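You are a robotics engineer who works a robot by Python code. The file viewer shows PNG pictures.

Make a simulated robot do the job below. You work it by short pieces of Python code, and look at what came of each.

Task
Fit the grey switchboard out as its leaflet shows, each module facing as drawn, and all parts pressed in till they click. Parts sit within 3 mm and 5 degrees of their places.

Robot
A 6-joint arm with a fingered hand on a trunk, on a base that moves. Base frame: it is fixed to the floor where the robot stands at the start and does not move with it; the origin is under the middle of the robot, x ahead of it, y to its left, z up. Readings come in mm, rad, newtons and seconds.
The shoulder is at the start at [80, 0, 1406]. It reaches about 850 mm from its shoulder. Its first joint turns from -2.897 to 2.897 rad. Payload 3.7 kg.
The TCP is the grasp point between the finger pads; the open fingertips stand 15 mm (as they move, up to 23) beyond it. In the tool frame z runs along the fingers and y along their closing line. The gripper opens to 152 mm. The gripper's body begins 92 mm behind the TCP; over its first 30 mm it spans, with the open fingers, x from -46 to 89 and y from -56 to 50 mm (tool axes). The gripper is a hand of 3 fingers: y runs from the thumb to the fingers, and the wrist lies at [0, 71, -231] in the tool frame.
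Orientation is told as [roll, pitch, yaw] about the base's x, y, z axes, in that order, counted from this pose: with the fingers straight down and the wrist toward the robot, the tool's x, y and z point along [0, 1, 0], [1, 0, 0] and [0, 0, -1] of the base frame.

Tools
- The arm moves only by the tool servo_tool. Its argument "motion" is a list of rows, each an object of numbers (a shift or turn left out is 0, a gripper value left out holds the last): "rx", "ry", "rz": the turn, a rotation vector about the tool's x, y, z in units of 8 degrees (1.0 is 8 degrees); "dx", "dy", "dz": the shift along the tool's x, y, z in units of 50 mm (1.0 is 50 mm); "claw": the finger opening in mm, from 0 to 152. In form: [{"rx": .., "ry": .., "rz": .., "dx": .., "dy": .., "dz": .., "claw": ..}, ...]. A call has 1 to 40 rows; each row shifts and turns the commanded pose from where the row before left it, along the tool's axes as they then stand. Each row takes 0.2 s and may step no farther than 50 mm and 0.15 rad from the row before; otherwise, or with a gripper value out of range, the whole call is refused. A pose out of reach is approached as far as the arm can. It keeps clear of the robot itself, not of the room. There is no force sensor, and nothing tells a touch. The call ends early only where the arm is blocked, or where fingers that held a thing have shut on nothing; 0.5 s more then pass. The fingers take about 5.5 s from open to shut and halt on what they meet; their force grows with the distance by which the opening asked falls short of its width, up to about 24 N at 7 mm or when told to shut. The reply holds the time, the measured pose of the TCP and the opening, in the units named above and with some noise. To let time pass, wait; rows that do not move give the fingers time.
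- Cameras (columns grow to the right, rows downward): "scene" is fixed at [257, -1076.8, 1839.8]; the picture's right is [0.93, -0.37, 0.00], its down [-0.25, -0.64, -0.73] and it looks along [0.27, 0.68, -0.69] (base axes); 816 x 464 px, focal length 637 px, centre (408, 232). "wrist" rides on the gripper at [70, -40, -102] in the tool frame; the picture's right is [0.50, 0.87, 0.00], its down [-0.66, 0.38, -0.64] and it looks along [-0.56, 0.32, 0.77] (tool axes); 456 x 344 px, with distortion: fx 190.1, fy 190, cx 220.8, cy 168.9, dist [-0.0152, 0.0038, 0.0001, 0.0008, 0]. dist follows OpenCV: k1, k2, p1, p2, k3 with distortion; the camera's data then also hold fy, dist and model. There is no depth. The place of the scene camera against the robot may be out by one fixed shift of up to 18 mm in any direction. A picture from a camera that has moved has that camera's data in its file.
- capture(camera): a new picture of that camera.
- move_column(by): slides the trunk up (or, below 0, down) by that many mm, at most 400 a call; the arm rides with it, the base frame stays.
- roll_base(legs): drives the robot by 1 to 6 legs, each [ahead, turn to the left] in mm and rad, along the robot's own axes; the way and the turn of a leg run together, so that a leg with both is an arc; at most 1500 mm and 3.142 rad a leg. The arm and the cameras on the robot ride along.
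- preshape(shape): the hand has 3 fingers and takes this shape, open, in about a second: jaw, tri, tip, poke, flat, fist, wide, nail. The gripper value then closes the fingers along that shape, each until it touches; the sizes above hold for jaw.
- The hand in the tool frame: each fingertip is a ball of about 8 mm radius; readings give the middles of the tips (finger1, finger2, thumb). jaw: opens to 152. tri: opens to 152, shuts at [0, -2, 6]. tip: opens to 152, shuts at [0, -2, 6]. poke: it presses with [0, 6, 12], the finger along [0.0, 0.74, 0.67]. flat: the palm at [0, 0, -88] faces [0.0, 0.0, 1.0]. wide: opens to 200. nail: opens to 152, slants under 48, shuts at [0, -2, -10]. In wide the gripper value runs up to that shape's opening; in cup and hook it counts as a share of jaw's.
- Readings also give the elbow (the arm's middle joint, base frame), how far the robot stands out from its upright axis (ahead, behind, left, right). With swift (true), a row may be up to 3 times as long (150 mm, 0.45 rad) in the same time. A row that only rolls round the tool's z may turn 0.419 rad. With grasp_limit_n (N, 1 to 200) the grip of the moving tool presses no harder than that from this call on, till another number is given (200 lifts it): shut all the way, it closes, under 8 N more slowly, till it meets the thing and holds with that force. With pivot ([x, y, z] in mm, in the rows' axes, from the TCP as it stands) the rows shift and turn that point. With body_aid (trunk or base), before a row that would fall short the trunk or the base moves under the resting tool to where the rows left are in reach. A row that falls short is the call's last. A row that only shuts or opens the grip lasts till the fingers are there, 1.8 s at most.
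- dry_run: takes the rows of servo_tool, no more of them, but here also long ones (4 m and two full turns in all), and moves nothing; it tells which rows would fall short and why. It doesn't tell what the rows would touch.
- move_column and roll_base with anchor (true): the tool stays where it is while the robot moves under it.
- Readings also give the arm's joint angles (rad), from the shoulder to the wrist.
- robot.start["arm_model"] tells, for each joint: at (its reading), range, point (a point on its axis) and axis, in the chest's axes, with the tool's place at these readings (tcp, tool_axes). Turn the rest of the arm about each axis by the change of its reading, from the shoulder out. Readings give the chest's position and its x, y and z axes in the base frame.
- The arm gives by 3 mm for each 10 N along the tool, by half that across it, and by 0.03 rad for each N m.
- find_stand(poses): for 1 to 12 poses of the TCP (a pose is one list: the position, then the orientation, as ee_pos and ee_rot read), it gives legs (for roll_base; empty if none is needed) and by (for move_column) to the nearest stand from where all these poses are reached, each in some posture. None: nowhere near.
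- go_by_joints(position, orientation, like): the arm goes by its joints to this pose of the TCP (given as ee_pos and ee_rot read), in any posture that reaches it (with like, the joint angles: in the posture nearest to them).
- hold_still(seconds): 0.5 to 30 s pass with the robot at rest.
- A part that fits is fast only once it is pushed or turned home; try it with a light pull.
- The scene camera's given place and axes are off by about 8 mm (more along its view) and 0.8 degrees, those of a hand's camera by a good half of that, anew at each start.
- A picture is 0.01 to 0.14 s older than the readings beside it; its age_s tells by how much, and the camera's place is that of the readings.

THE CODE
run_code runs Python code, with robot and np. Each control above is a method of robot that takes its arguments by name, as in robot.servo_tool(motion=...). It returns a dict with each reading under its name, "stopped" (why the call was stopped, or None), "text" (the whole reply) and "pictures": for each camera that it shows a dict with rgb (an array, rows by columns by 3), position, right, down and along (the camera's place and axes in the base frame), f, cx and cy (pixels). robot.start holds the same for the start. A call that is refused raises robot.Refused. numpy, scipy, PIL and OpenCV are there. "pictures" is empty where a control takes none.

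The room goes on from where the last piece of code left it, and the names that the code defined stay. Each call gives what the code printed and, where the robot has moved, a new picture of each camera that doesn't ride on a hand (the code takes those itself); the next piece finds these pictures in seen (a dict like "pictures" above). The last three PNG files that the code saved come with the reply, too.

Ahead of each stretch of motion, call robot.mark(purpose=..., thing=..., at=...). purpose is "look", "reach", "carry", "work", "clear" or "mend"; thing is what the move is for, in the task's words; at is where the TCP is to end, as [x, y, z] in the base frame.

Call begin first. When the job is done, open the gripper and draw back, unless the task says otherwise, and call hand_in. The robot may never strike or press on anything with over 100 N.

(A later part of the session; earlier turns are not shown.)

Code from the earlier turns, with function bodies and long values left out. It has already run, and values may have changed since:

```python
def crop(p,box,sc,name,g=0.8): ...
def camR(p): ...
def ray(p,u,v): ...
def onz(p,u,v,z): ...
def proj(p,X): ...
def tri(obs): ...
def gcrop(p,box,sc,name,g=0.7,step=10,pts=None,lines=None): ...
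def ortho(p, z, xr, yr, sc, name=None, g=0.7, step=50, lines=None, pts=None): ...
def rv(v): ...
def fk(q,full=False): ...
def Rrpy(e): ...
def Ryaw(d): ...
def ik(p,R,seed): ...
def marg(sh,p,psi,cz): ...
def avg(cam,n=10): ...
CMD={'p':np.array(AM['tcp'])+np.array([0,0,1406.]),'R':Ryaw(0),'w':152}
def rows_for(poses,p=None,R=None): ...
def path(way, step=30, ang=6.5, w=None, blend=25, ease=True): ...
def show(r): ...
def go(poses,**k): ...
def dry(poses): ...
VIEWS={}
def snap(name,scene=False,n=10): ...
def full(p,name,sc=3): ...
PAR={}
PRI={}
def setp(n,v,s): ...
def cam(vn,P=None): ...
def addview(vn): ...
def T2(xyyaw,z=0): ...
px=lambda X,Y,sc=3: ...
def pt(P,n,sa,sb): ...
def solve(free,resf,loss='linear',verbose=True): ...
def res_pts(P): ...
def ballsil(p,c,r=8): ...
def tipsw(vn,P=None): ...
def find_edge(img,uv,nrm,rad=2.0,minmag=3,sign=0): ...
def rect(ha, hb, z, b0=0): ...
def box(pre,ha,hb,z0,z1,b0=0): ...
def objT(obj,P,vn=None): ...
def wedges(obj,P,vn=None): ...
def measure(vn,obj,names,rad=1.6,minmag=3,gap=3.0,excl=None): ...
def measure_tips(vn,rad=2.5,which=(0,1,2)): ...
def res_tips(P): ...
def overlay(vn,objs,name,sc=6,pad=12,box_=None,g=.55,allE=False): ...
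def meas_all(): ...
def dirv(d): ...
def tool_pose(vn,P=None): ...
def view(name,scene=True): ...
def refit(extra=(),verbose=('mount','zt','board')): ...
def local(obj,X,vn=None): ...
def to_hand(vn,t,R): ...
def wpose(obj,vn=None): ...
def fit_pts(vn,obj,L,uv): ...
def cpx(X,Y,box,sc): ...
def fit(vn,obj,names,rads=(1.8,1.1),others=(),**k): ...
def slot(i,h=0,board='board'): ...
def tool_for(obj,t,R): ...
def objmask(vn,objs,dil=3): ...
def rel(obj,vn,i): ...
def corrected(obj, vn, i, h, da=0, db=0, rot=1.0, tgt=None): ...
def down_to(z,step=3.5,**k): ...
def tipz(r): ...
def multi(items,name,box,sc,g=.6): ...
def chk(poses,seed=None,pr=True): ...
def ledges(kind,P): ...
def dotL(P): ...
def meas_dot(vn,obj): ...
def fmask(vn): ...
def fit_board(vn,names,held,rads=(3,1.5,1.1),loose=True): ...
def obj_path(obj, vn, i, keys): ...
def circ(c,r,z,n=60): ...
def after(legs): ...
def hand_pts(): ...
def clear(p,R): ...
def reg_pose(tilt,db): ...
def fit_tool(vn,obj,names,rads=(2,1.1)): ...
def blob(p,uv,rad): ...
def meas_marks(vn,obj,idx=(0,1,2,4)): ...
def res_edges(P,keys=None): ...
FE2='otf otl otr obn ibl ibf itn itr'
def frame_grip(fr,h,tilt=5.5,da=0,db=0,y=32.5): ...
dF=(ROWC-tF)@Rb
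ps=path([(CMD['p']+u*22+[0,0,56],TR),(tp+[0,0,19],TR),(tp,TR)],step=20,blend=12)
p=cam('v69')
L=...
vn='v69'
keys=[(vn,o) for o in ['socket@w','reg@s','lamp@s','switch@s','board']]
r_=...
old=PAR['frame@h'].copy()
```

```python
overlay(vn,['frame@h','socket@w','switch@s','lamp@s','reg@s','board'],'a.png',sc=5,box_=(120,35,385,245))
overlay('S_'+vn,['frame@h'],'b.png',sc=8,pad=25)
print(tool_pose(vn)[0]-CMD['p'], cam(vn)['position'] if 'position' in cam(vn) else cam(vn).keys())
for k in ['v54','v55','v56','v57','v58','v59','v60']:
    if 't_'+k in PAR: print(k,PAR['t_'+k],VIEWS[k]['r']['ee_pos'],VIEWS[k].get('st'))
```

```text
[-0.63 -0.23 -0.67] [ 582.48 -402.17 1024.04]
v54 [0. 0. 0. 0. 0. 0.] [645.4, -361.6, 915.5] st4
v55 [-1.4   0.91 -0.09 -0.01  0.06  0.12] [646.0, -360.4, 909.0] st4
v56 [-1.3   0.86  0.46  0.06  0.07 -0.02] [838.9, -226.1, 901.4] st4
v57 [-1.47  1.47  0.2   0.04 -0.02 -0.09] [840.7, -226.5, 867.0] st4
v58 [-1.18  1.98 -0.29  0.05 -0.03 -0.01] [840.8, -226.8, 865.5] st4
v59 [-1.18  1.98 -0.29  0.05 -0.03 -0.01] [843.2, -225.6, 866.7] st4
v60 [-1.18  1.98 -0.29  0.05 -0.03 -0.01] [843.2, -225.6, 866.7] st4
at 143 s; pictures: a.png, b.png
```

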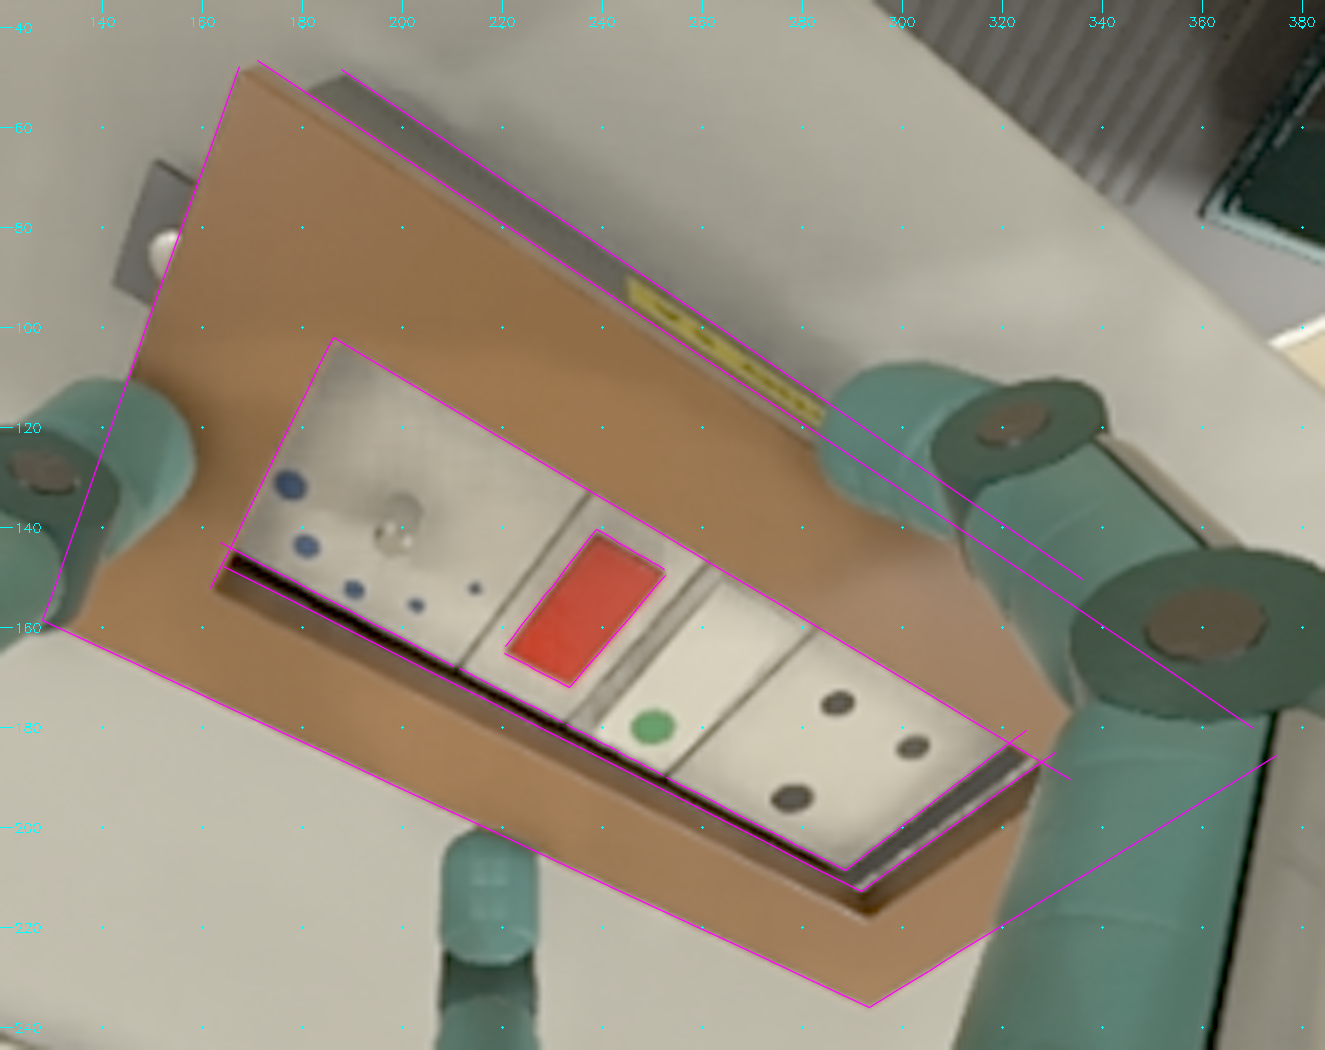

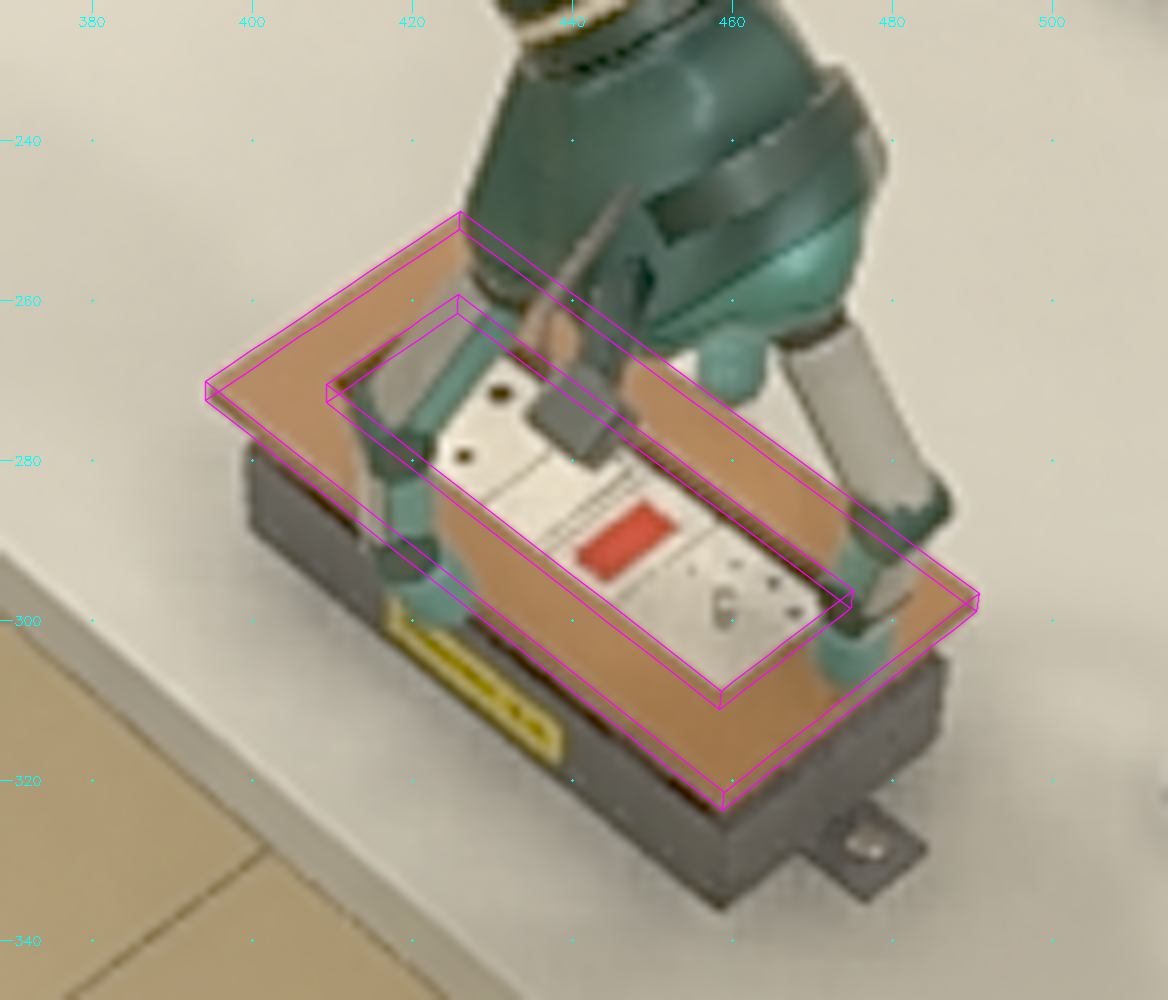

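```python
p,R=corrected('frame@h',vn,None,12.9,da=dF[0],db=dF[1],rot=.6)
print(p-CMD['p'])
pe,Re=corrected('frame@h',vn,None,0,da=dF[0],db=dF[1],rot=.6)
robot.mark(purpose='carry',thing='brown frame',at=[float(x) for x in pe])
pm=CMD['p']+(p-CMD['p'])*np.array([.7,.7,.3])
r=go([(pm,R,None),(p,R,None)],grasp_limit_n=6)
def fitframe(vn,prev,brd='obn:0:0.3'):
    PAR['t_'+vn]=PAR['t_'+prev].copy()
    PRI['t_'+vn][1][:]=[1.5,1.5,.8,.15,.15,.25]
    keys=[(vn,o) for o in ['socket@w','reg@s','lamp@s','switch@s','board']]
    for rad in (2,1.5,1.1):
        measure(vn,'socket@w','otf otl',rad=min(rad,1.2),gap=2)
        measure(vn,'reg@s','otf',rad=min(rad,1.2),gap=2); meas_marks(vn,'reg@s')
        measure(vn,'lamp@s','otf rbn rbr rtl rtf',rad=rad,gap=2)
        measure(vn,'switch@s','otf',rad=min(rad,1.2),gap=2); meas_dot(vn,'switch@s')
        measure(vn,'board',brd,rad=rad,gap=2)
        r_=solve(['t_'+vn],lambda P:res_edges(P,keys),verbose=rad==1.1)
    for k in keys: 
        r=res_edges(PAR,[k]); print(k[1],len(r),round(np.sqrt(np.mean(r**2)),2),end='; ')
    print()
    fit(vn,'frame@h',FE2,rads=(1.3,1.0))
    rel('frame@h',vn,None)
    print('true-cmd',tool_pose(vn)[0]-CMD['p'])
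vn='v70'; view(vn); fitframe(vn,'v69')
overlay(vn,['frame@h','socket@w','switch@s','lamp@s','reg@s','board'],'a.png',sc=5,box_=(120,35,385,245))
gcrop(cam(vn),(140,70,350,235),6,'b.png',g=.7,step=20)
```

```text
[ 1.08 -3.28 -2.3 ]
t 143.4 stop None pos [641.5, -349.9, 913.3] cmd [ 640.98 -348.65  913.86] rot [ -0.29   4.3  112.47] w 98.6 tips [[50.9, 29.7, 5.7], [-49.7, 29.0, 6.6], [-0.4, -53.9, 6.5]] q [-0.707, 0.052, 0.0, 1.895, -0.611, -1.459, -2.265] chest [256.7, -137.7, 1413.9]
t_v70 [-2.36  2.83  0.44  0.02  0.1  -0.  ] +- [0.11 0.08 0.13 0.08 0.12 0.07]
socket@w 38 0.21; reg@s 33 0.73; lamp@s 48 0.51; switch@s 11 0.58; board 31 0.3; 
frame@h [ 31.76  -0.41 -17.24   4.34   0.46 -90.92] +- [0.07 0.09 0.15 0.1  0.15 0.06]
rms 0.38286429021702856 {'otf': 53, 'otl': 8, 'otr': 21, 'obn': 44, 'ibl': 4, 'ibf': 39, 'itn': 53, 'itr': 2}
frame@h in slot frame: a,b,z [-0.02 -0.11 13.63] rpy [ 0.1   0.19 -0.17]
true-cmd [-0.99 -0.56 -0.12]
at 143 s; pictures: scene, a.png, b.png
```

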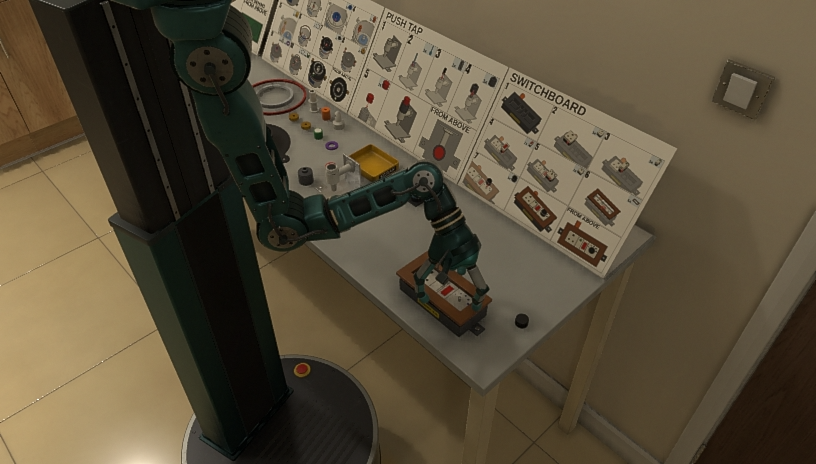

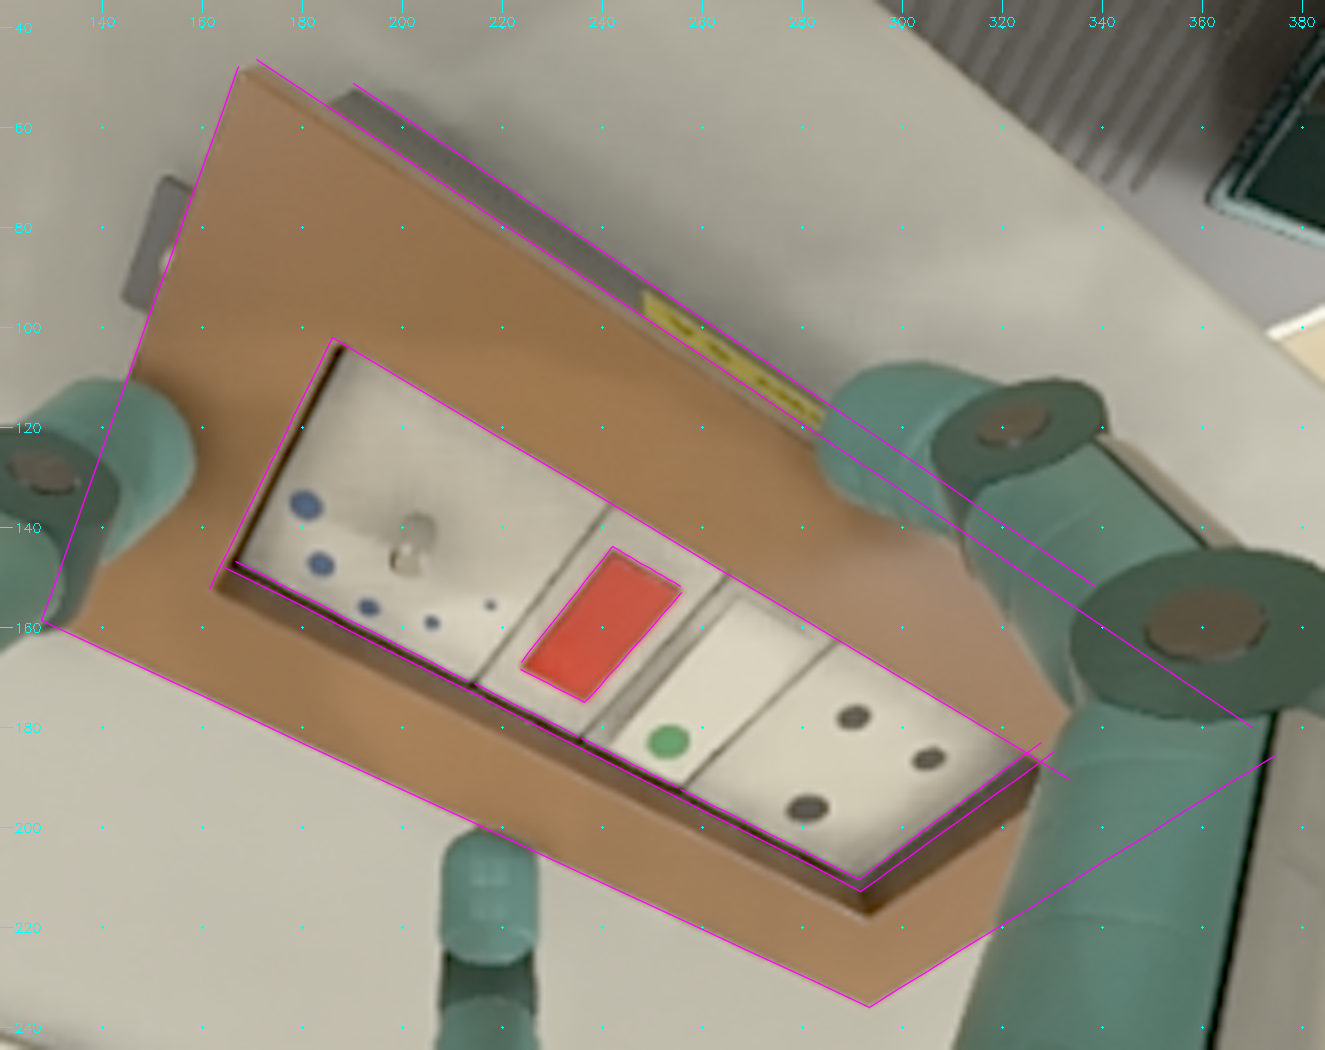

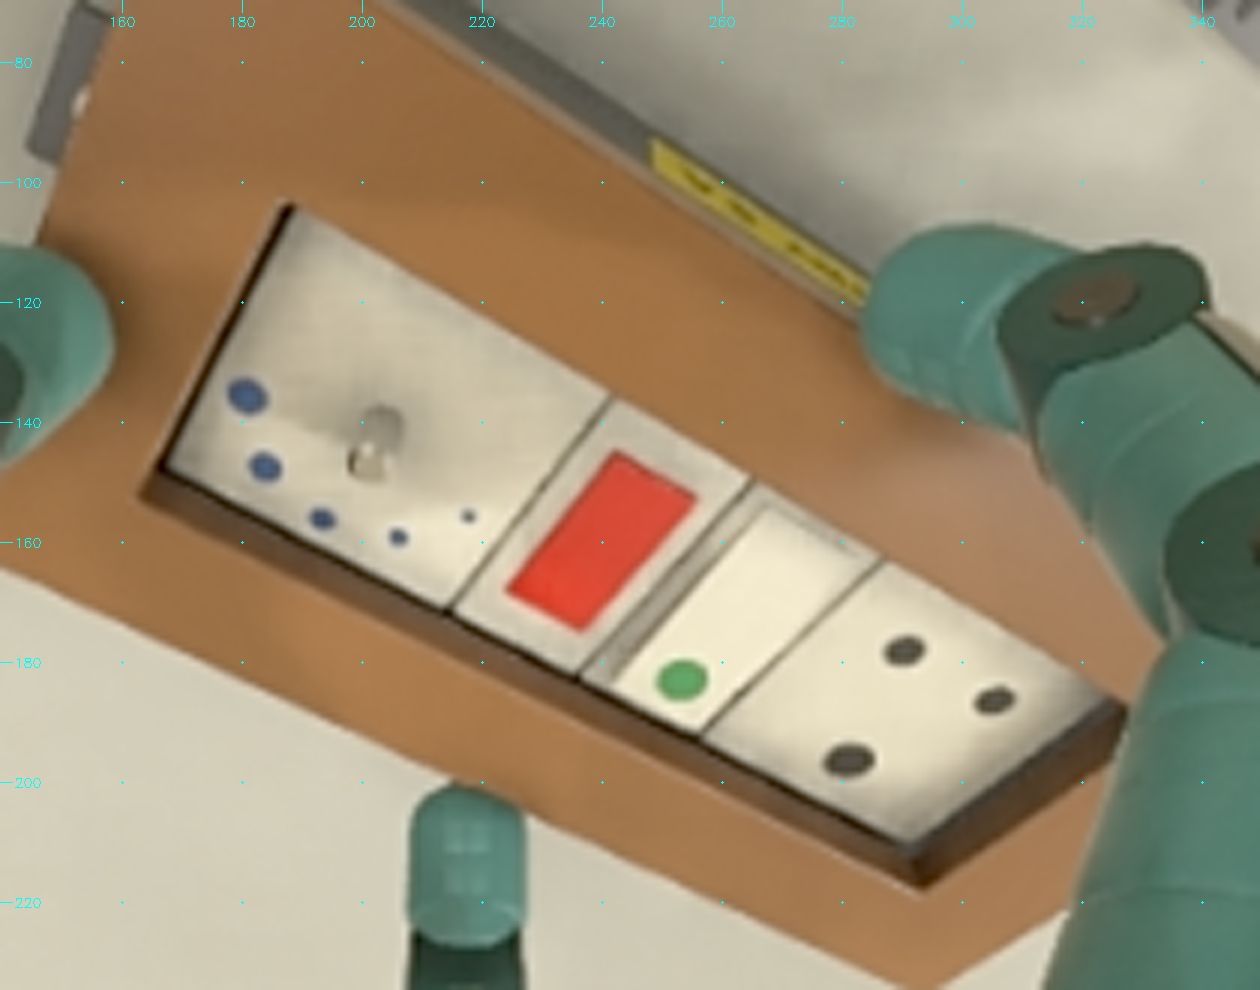

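```python
ps=[corrected('frame@h',vn,None,h,da=dF[0],db=dF[1],rot=.5)+(None,) for h in (12,10.3,8.5,6.5)]
r=go(ps)
vn='v71'; view(vn)
PAR['t_'+vn]=PAR['t_v70'].copy()
# start from the commanded pose plus the last offset
e=CMD['p']+np.array([-0.99,-0.56,-0.12])-tool_pose(vn)[0]; PAR['t_'+vn][:3]+=e; print(e)
overlay(vn,['frame@h','socket@w','switch@s','lamp@s','reg@s'],'a.png',sc=5,box_=(120,35,385,245))
gcrop(cam(vn),(140,70,350,235),6,'b.png',g=.7,step=20)
```

```text
t 144.7 stop None pos [641.3, -349.9, 907.5] cmd [ 641.19 -348.37  906.75] rot [ -0.29   4.3  112.53] w 98.6 tips [[50.9, 29.7, 5.7], [-49.7, 29.0, 6.6], [-0.4, -53.9, 6.5]] q [-0.707, 0.051, 0.0, 1.871, -0.613, -1.436, -2.251] chest [256.7, -137.6, 1413.9]
[ 0.41  0.28 -1.31]
at 145 s; pictures: scene, a.png, b.png
```

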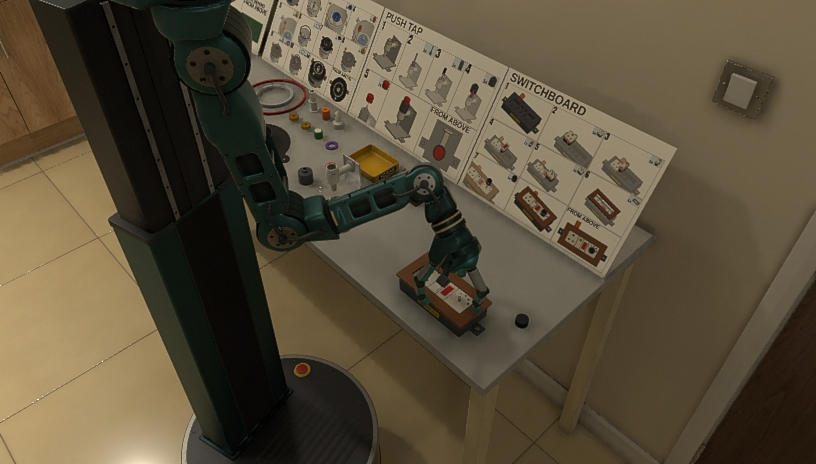

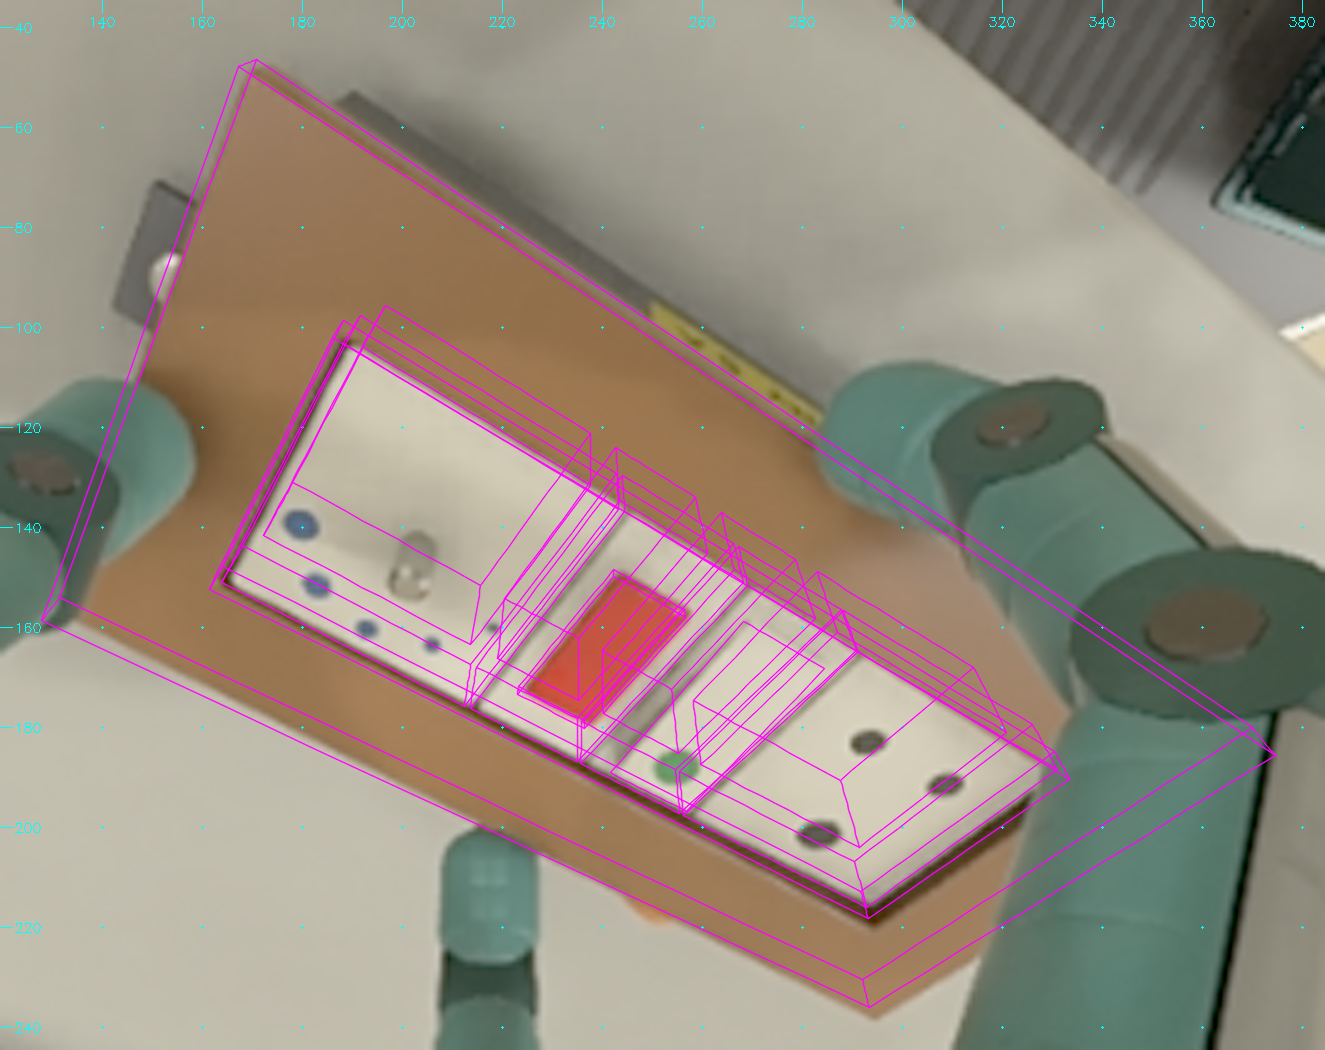

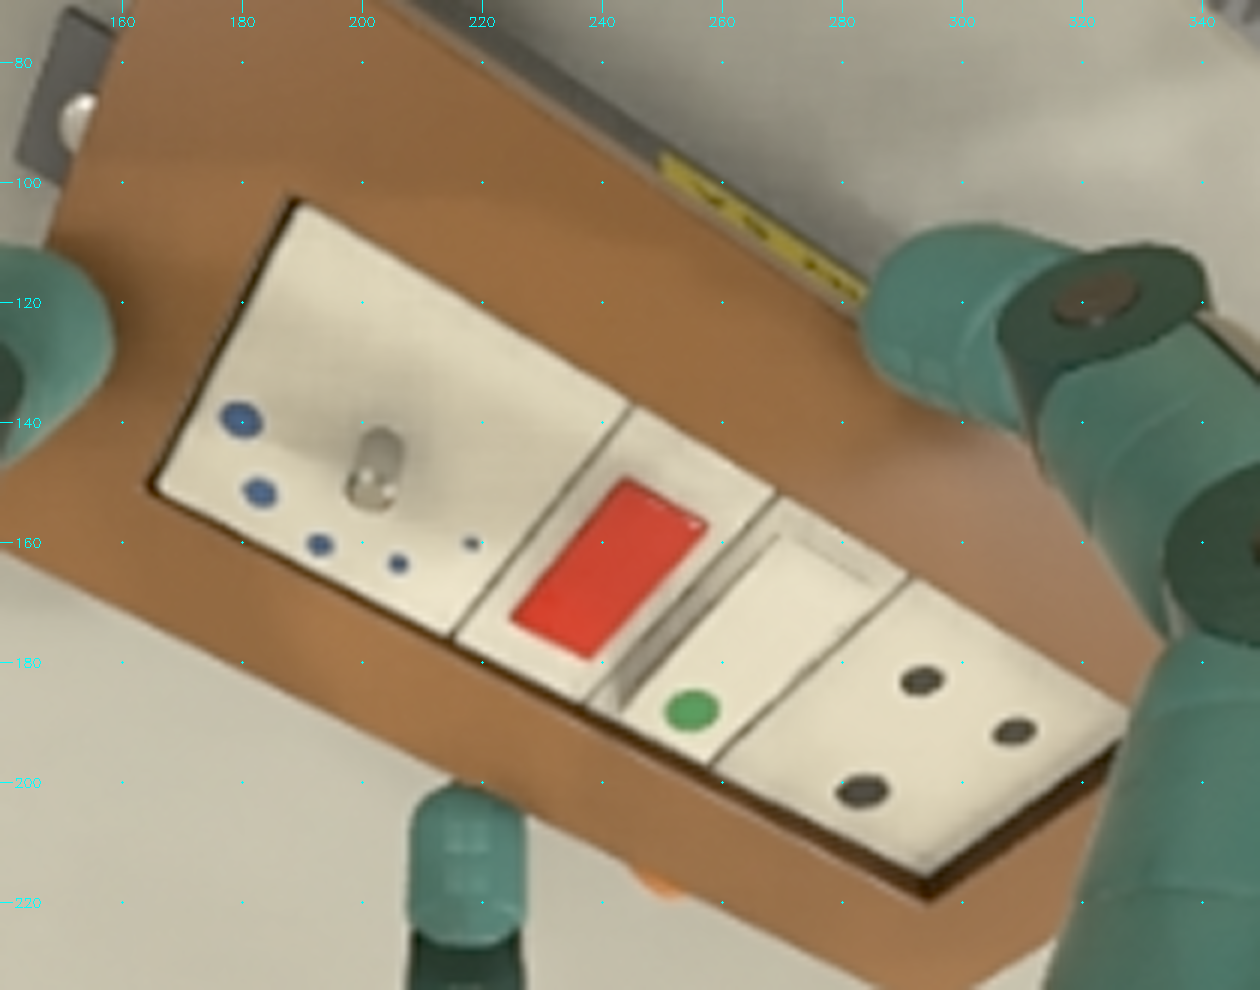

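```python
def fittool2(vn,brd='obn:0:0.2'):
    PRI['t_'+vn][1][:]=[2.5,2.5,1.2,.2,.2,.25]
    keys=[(vn,o) for o in ['socket@w','reg@s','lamp@s','switch@s','board']]
    for rad in (2,1.5,1.1):
        measure(vn,'socket@w','otf otl',rad=min(rad,1.2),gap=2)
        measure(vn,'reg@s','otf',rad=min(rad,1.2),gap=2); meas_marks(vn,'reg@s')
        measure(vn,'lamp@s','otf rbn rbr rtl rtf',rad=rad,gap=2)
        measure(vn,'switch@s','otf',rad=min(rad,1.2),gap=2); meas_dot(vn,'switch@s')
        measure(vn,'board',brd,rad=rad,gap=2)
        r_=solve(['t_'+vn],lambda P:res_edges(P,keys),verbose=rad==1.1)
    for k in keys: 
        r=res_edges(PAR,[k]); print(k[1],len(r),round(np.sqrt(np.mean(r**2)),2),end='; ')
    print('\ntrue-cmd',tool_pose(vn)[0]-CMD['p'])
fittool2(vn)
PAR['frame@h'][3]+=1.5
fit(vn,'frame@h','otf otl otr obn itl',rads=(2.5,1.5,1.0))
rel('frame@h',vn,None)
print(local('frame@h',tipsw(vn),vn))
E=wedges('frame@h',PAR,vn); t0,Rb=slot(None)
for n in ['ibl','ibr']: print(n,(E[n]-t0)@Rb)
overlay(vn,['frame@h'],'a.png',sc=5,box_=(120,35,385,245),allE=True)
overlay('S_'+vn,['frame@h'],'b.png',sc=8,pad=25)
```

```text
t_v71 [-1.2   2.49 -0.45  0.04  0.01 -0.04] +- [0.11 0.08 0.13 0.08 0.14 0.07]
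socket@w 37 0.22; reg@s 34 0.52; lamp@s 51 0.42; switch@s 12 0.46; board 22 0.37; 
true-cmd [-0.24 -1.18  0.3 ]
frame@h [ 32.28  -0.24 -17.15   6.51   0.51 -90.71] +- [0.08 0.09 0.16 0.12 0.21 0.08]
rms 0.2970930625572161 {'otf': 53, 'otl': 7, 'otr': 21, 'obn': 42, 'itl': 11}
frame@h in slot frame: a,b,z [ 0.59 -0.26  6.99] rpy [2.26 0.16 0.05]
[[-51.2   -1.95  11.29]
 [ 49.4   -1.4   11.22]
 [  1.14 -84.4   20.37]]
ibl [[-22.66  67.97   9.76]
 [ 23.75  68.     9.63]]
ibr [[ 23.84 -68.48   4.23]
 [-22.56 -68.52   4.36]]
at 145 s; pictures: a.png, b.png
```

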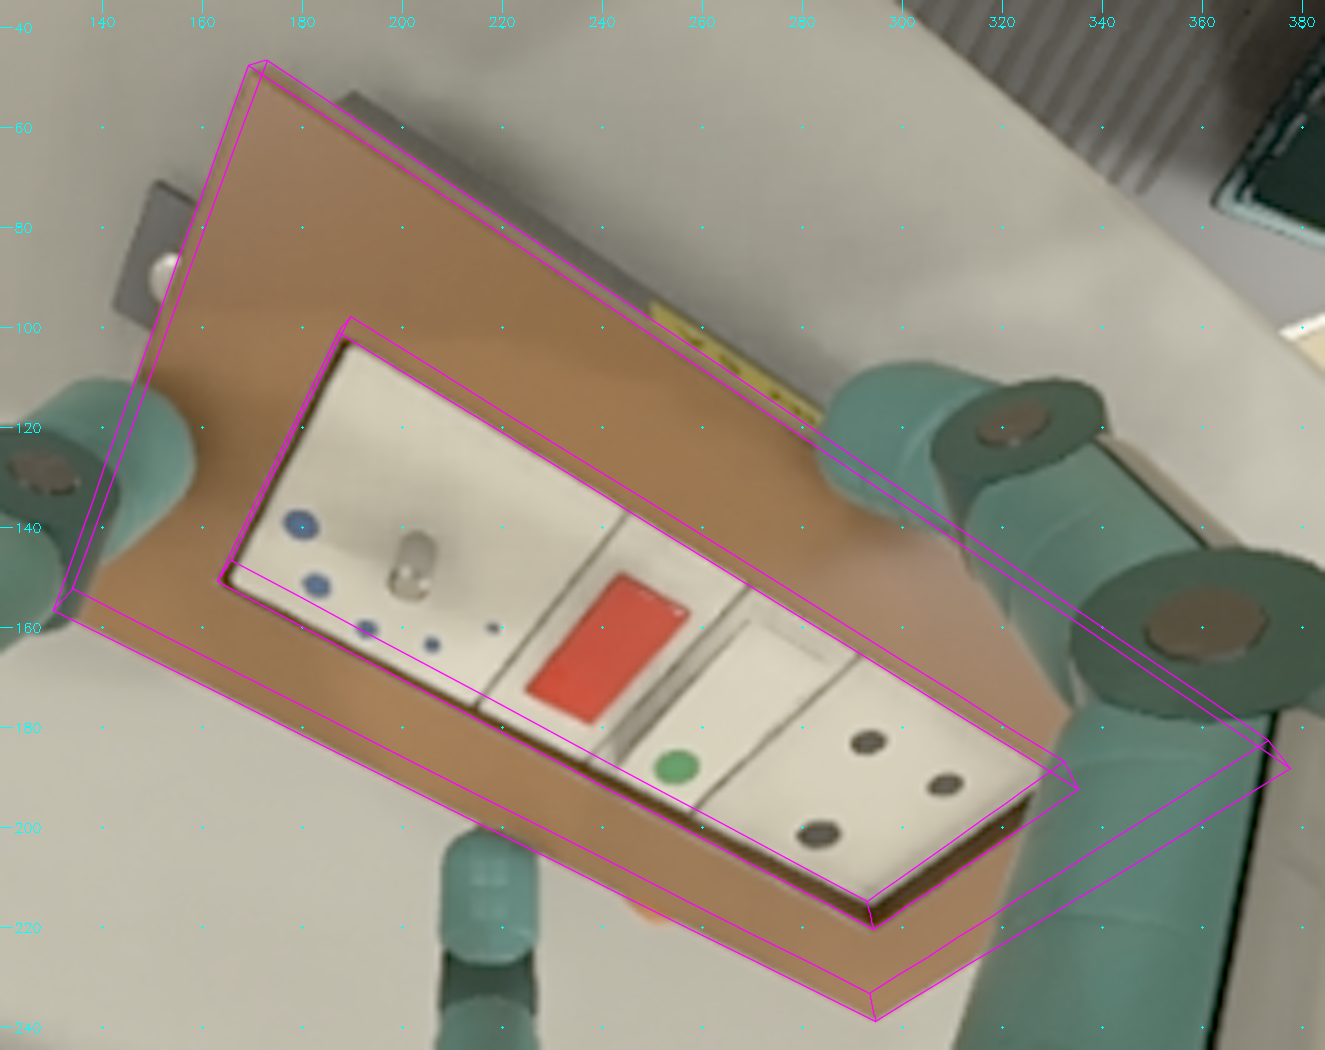

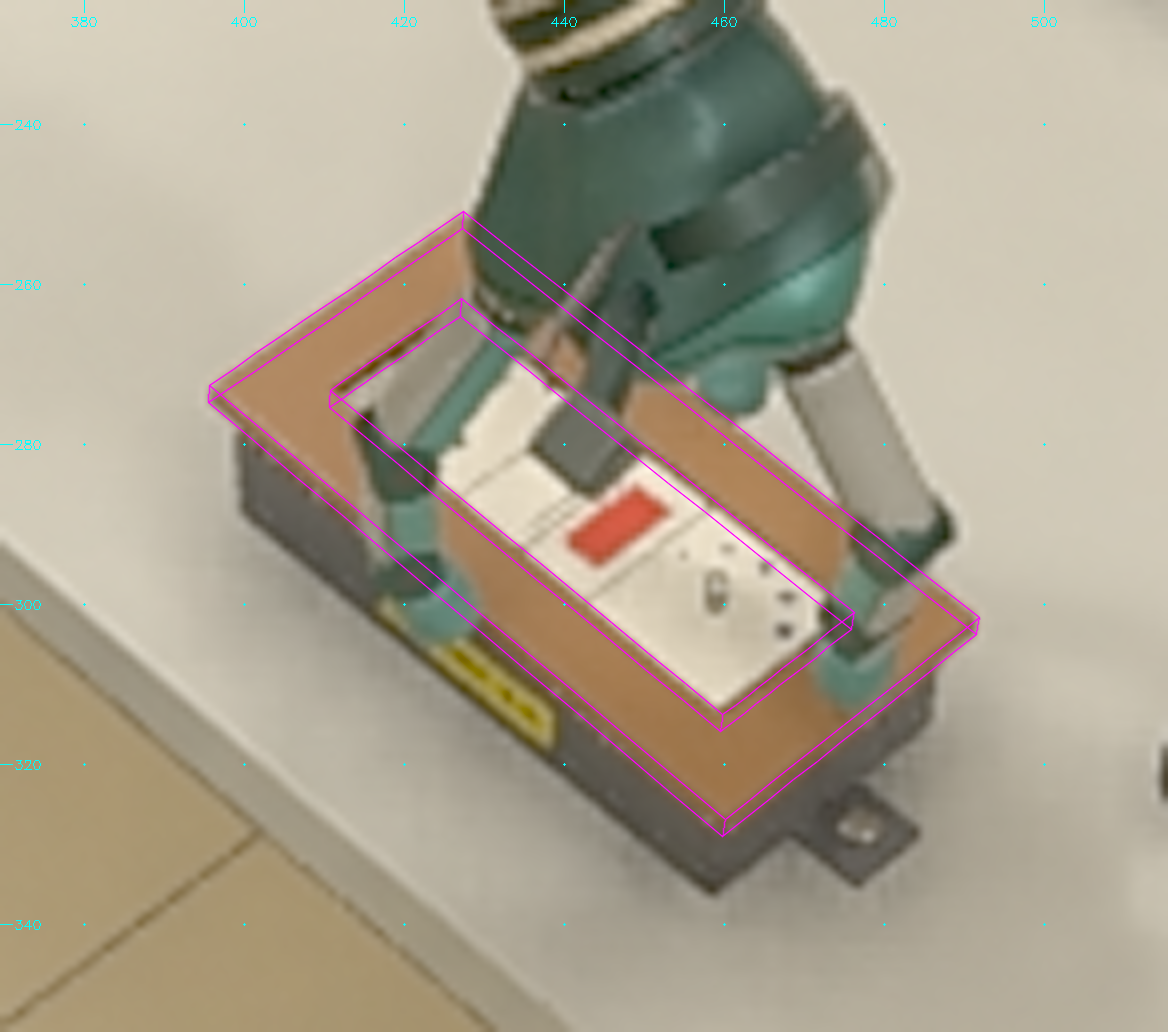

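```python
t0,Rb=slot(None)
p=CMD['p']+Rb@np.array([-.2,.4,0])
r=go([(p-np.array([0,0,d]),CMD['R'],None) for d in (1.7,3.4,5)])
def nextview(vn,prev,off):
    view(vn); PAR['t_'+vn]=PAR['t_'+prev].copy()
    e=CMD['p']+np.array(off)-tool_pose(vn)[0]; print('e',e); PAR['t_'+vn][:2]+=e[:2]*.7
vn='v72'; nextview(vn,'v71',[-.24,-1.18,.3])
fittool2(vn,'obn:0:0.15')
overlay(vn,['frame@h'],'a.png',sc=5,box_=(120,35,385,245),allE=True)
gcrop(cam(vn),(140,70,350,235),6,'b.png',g=.7,step=20)
```

```text
t 145.6 stop None pos [640.5, -350.4, 902.1] cmd [ 640.86 -348.07  901.75] rot [ -0.17   4.3  112.47] w 98.6 tips [[50.9, 29.7, 5.7], [-49.7, 29.0, 6.6], [-0.4, -53.9, 6.5]] q [-0.709, 0.047, 0.0, 1.857, -0.614, -1.424, -2.239] chest [256.7, -137.6, 1413.9]
e [0.47 0.8  0.4 ]
t_v72 [-0.76  3.29  0.05  0.04  0.03 -0.01] +- [0.1  0.08 0.12 0.07 0.14 0.07]
socket@w 34 0.25; reg@s 34 0.57; lamp@s 52 0.54; switch@s 12 0.41; board 15 0.28; 
true-cmd [-0.27 -1.17  0.4 ]
at 146 s; pictures: scene, a.png, b.png
```

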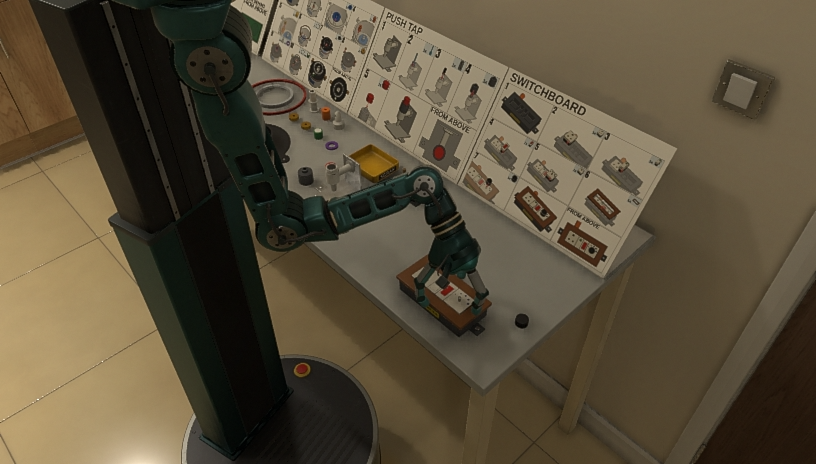

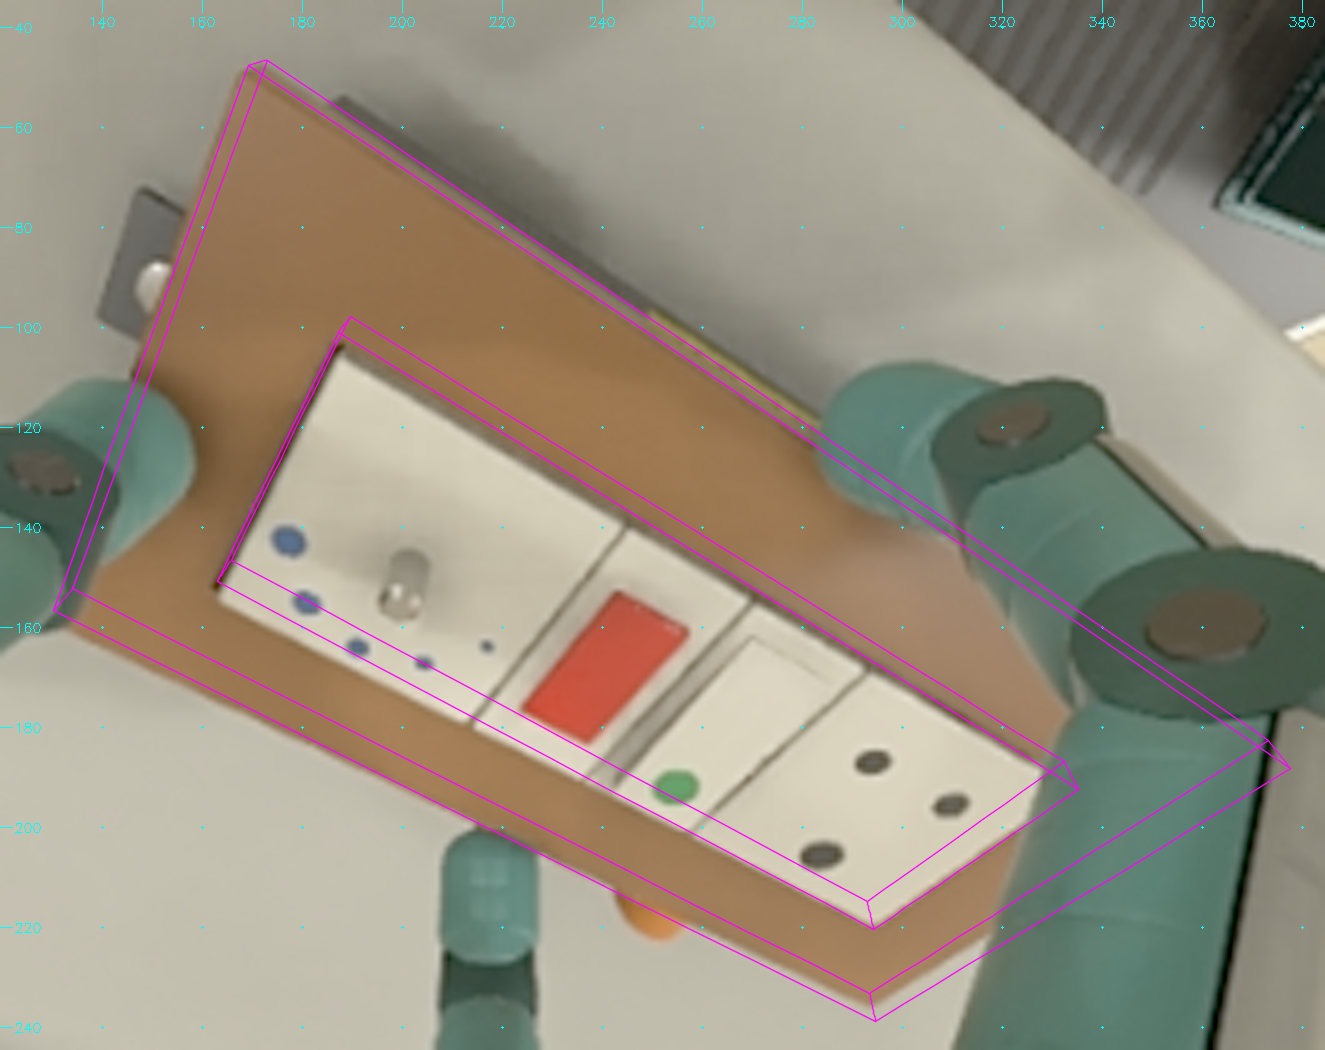

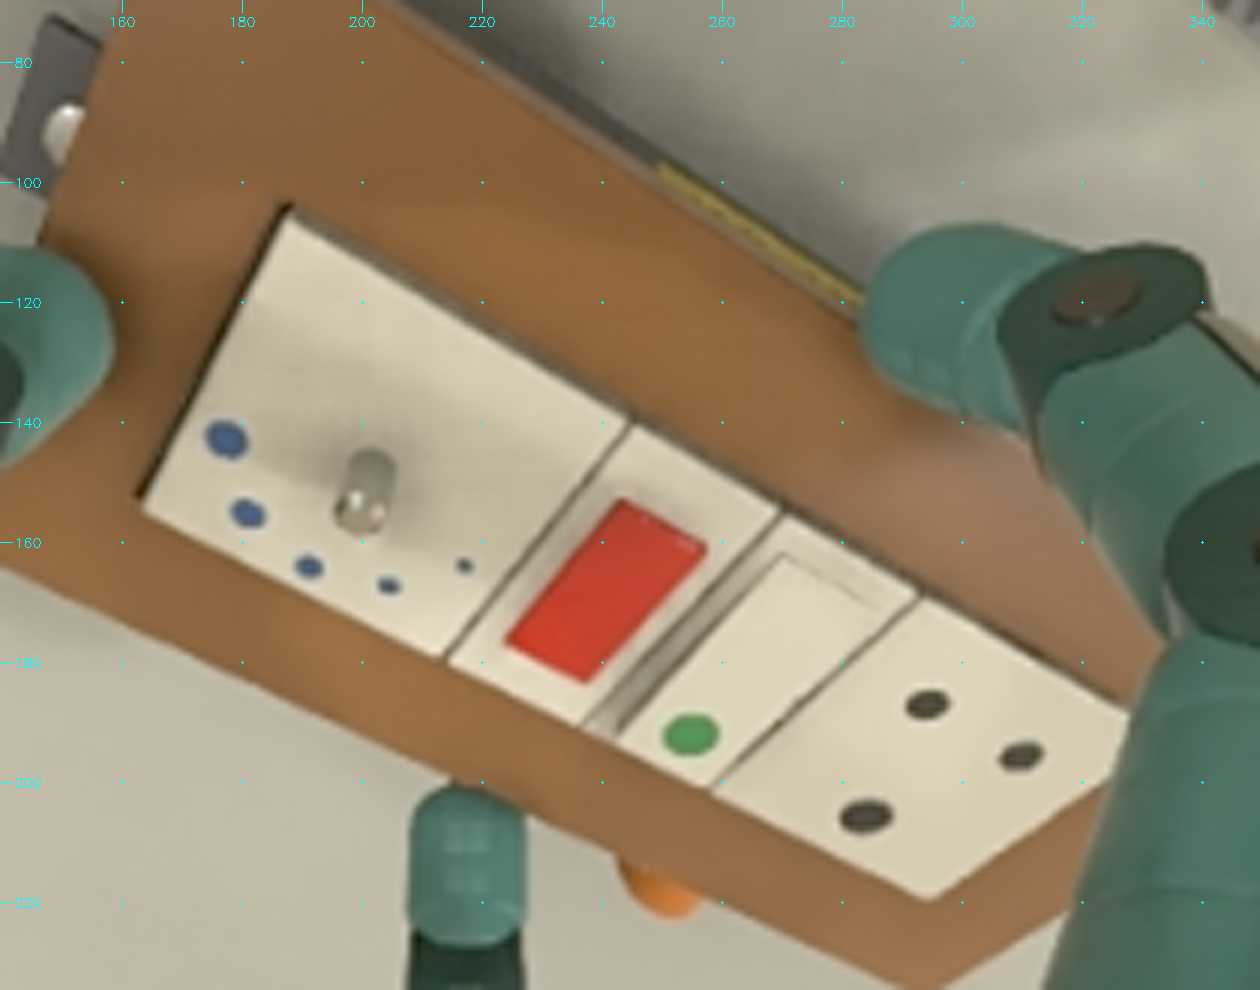

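```python
PAR['frame@h'][3]-=2.5
fit(vn,'frame@h','otf:0:1 otl otr obn',rads=(2.5,1.5,1.0))
rel('frame@h',vn,None)
print(local('frame@h',tipsw(vn),vn))
E=wedges('frame@h',PAR,vn); t0,Rb=slot(None)
for n in ['ibl','ibr']: print(n,(E[n]-t0)@Rb)
overlay(vn,['frame@h'],'a.png',sc=5,box_=(120,35,385,245),allE=True)
overlay('S_'+vn,['frame@h'],'b.png',sc=8,pad=25)
```

```text
frame@h [ 31.82  -0.37 -17.6    4.62  -0.18 -90.78] +- [0.13 0.15 0.5  0.19 0.59 0.1 ]
rms 0.23667664819286274 {'otf': 53, 'otl': 8, 'otr': 21, 'obn': 39}
frame@h in slot frame: a,b,z [ 0.48 -0.33  1.68] rpy [ 0.38 -0.4   0.  ]
[[-51.2   -1.83  12.25]
 [ 49.4   -1.27  10.99]
 [  1.22 -84.54  17.97]]
ibl [[-22.73  67.97   1.97]
 [ 23.68  67.97   2.29]]
ibr [[ 23.69 -68.62   1.38]
 [-22.71 -68.62   1.06]]
at 146 s; pictures: a.png, b.png
```

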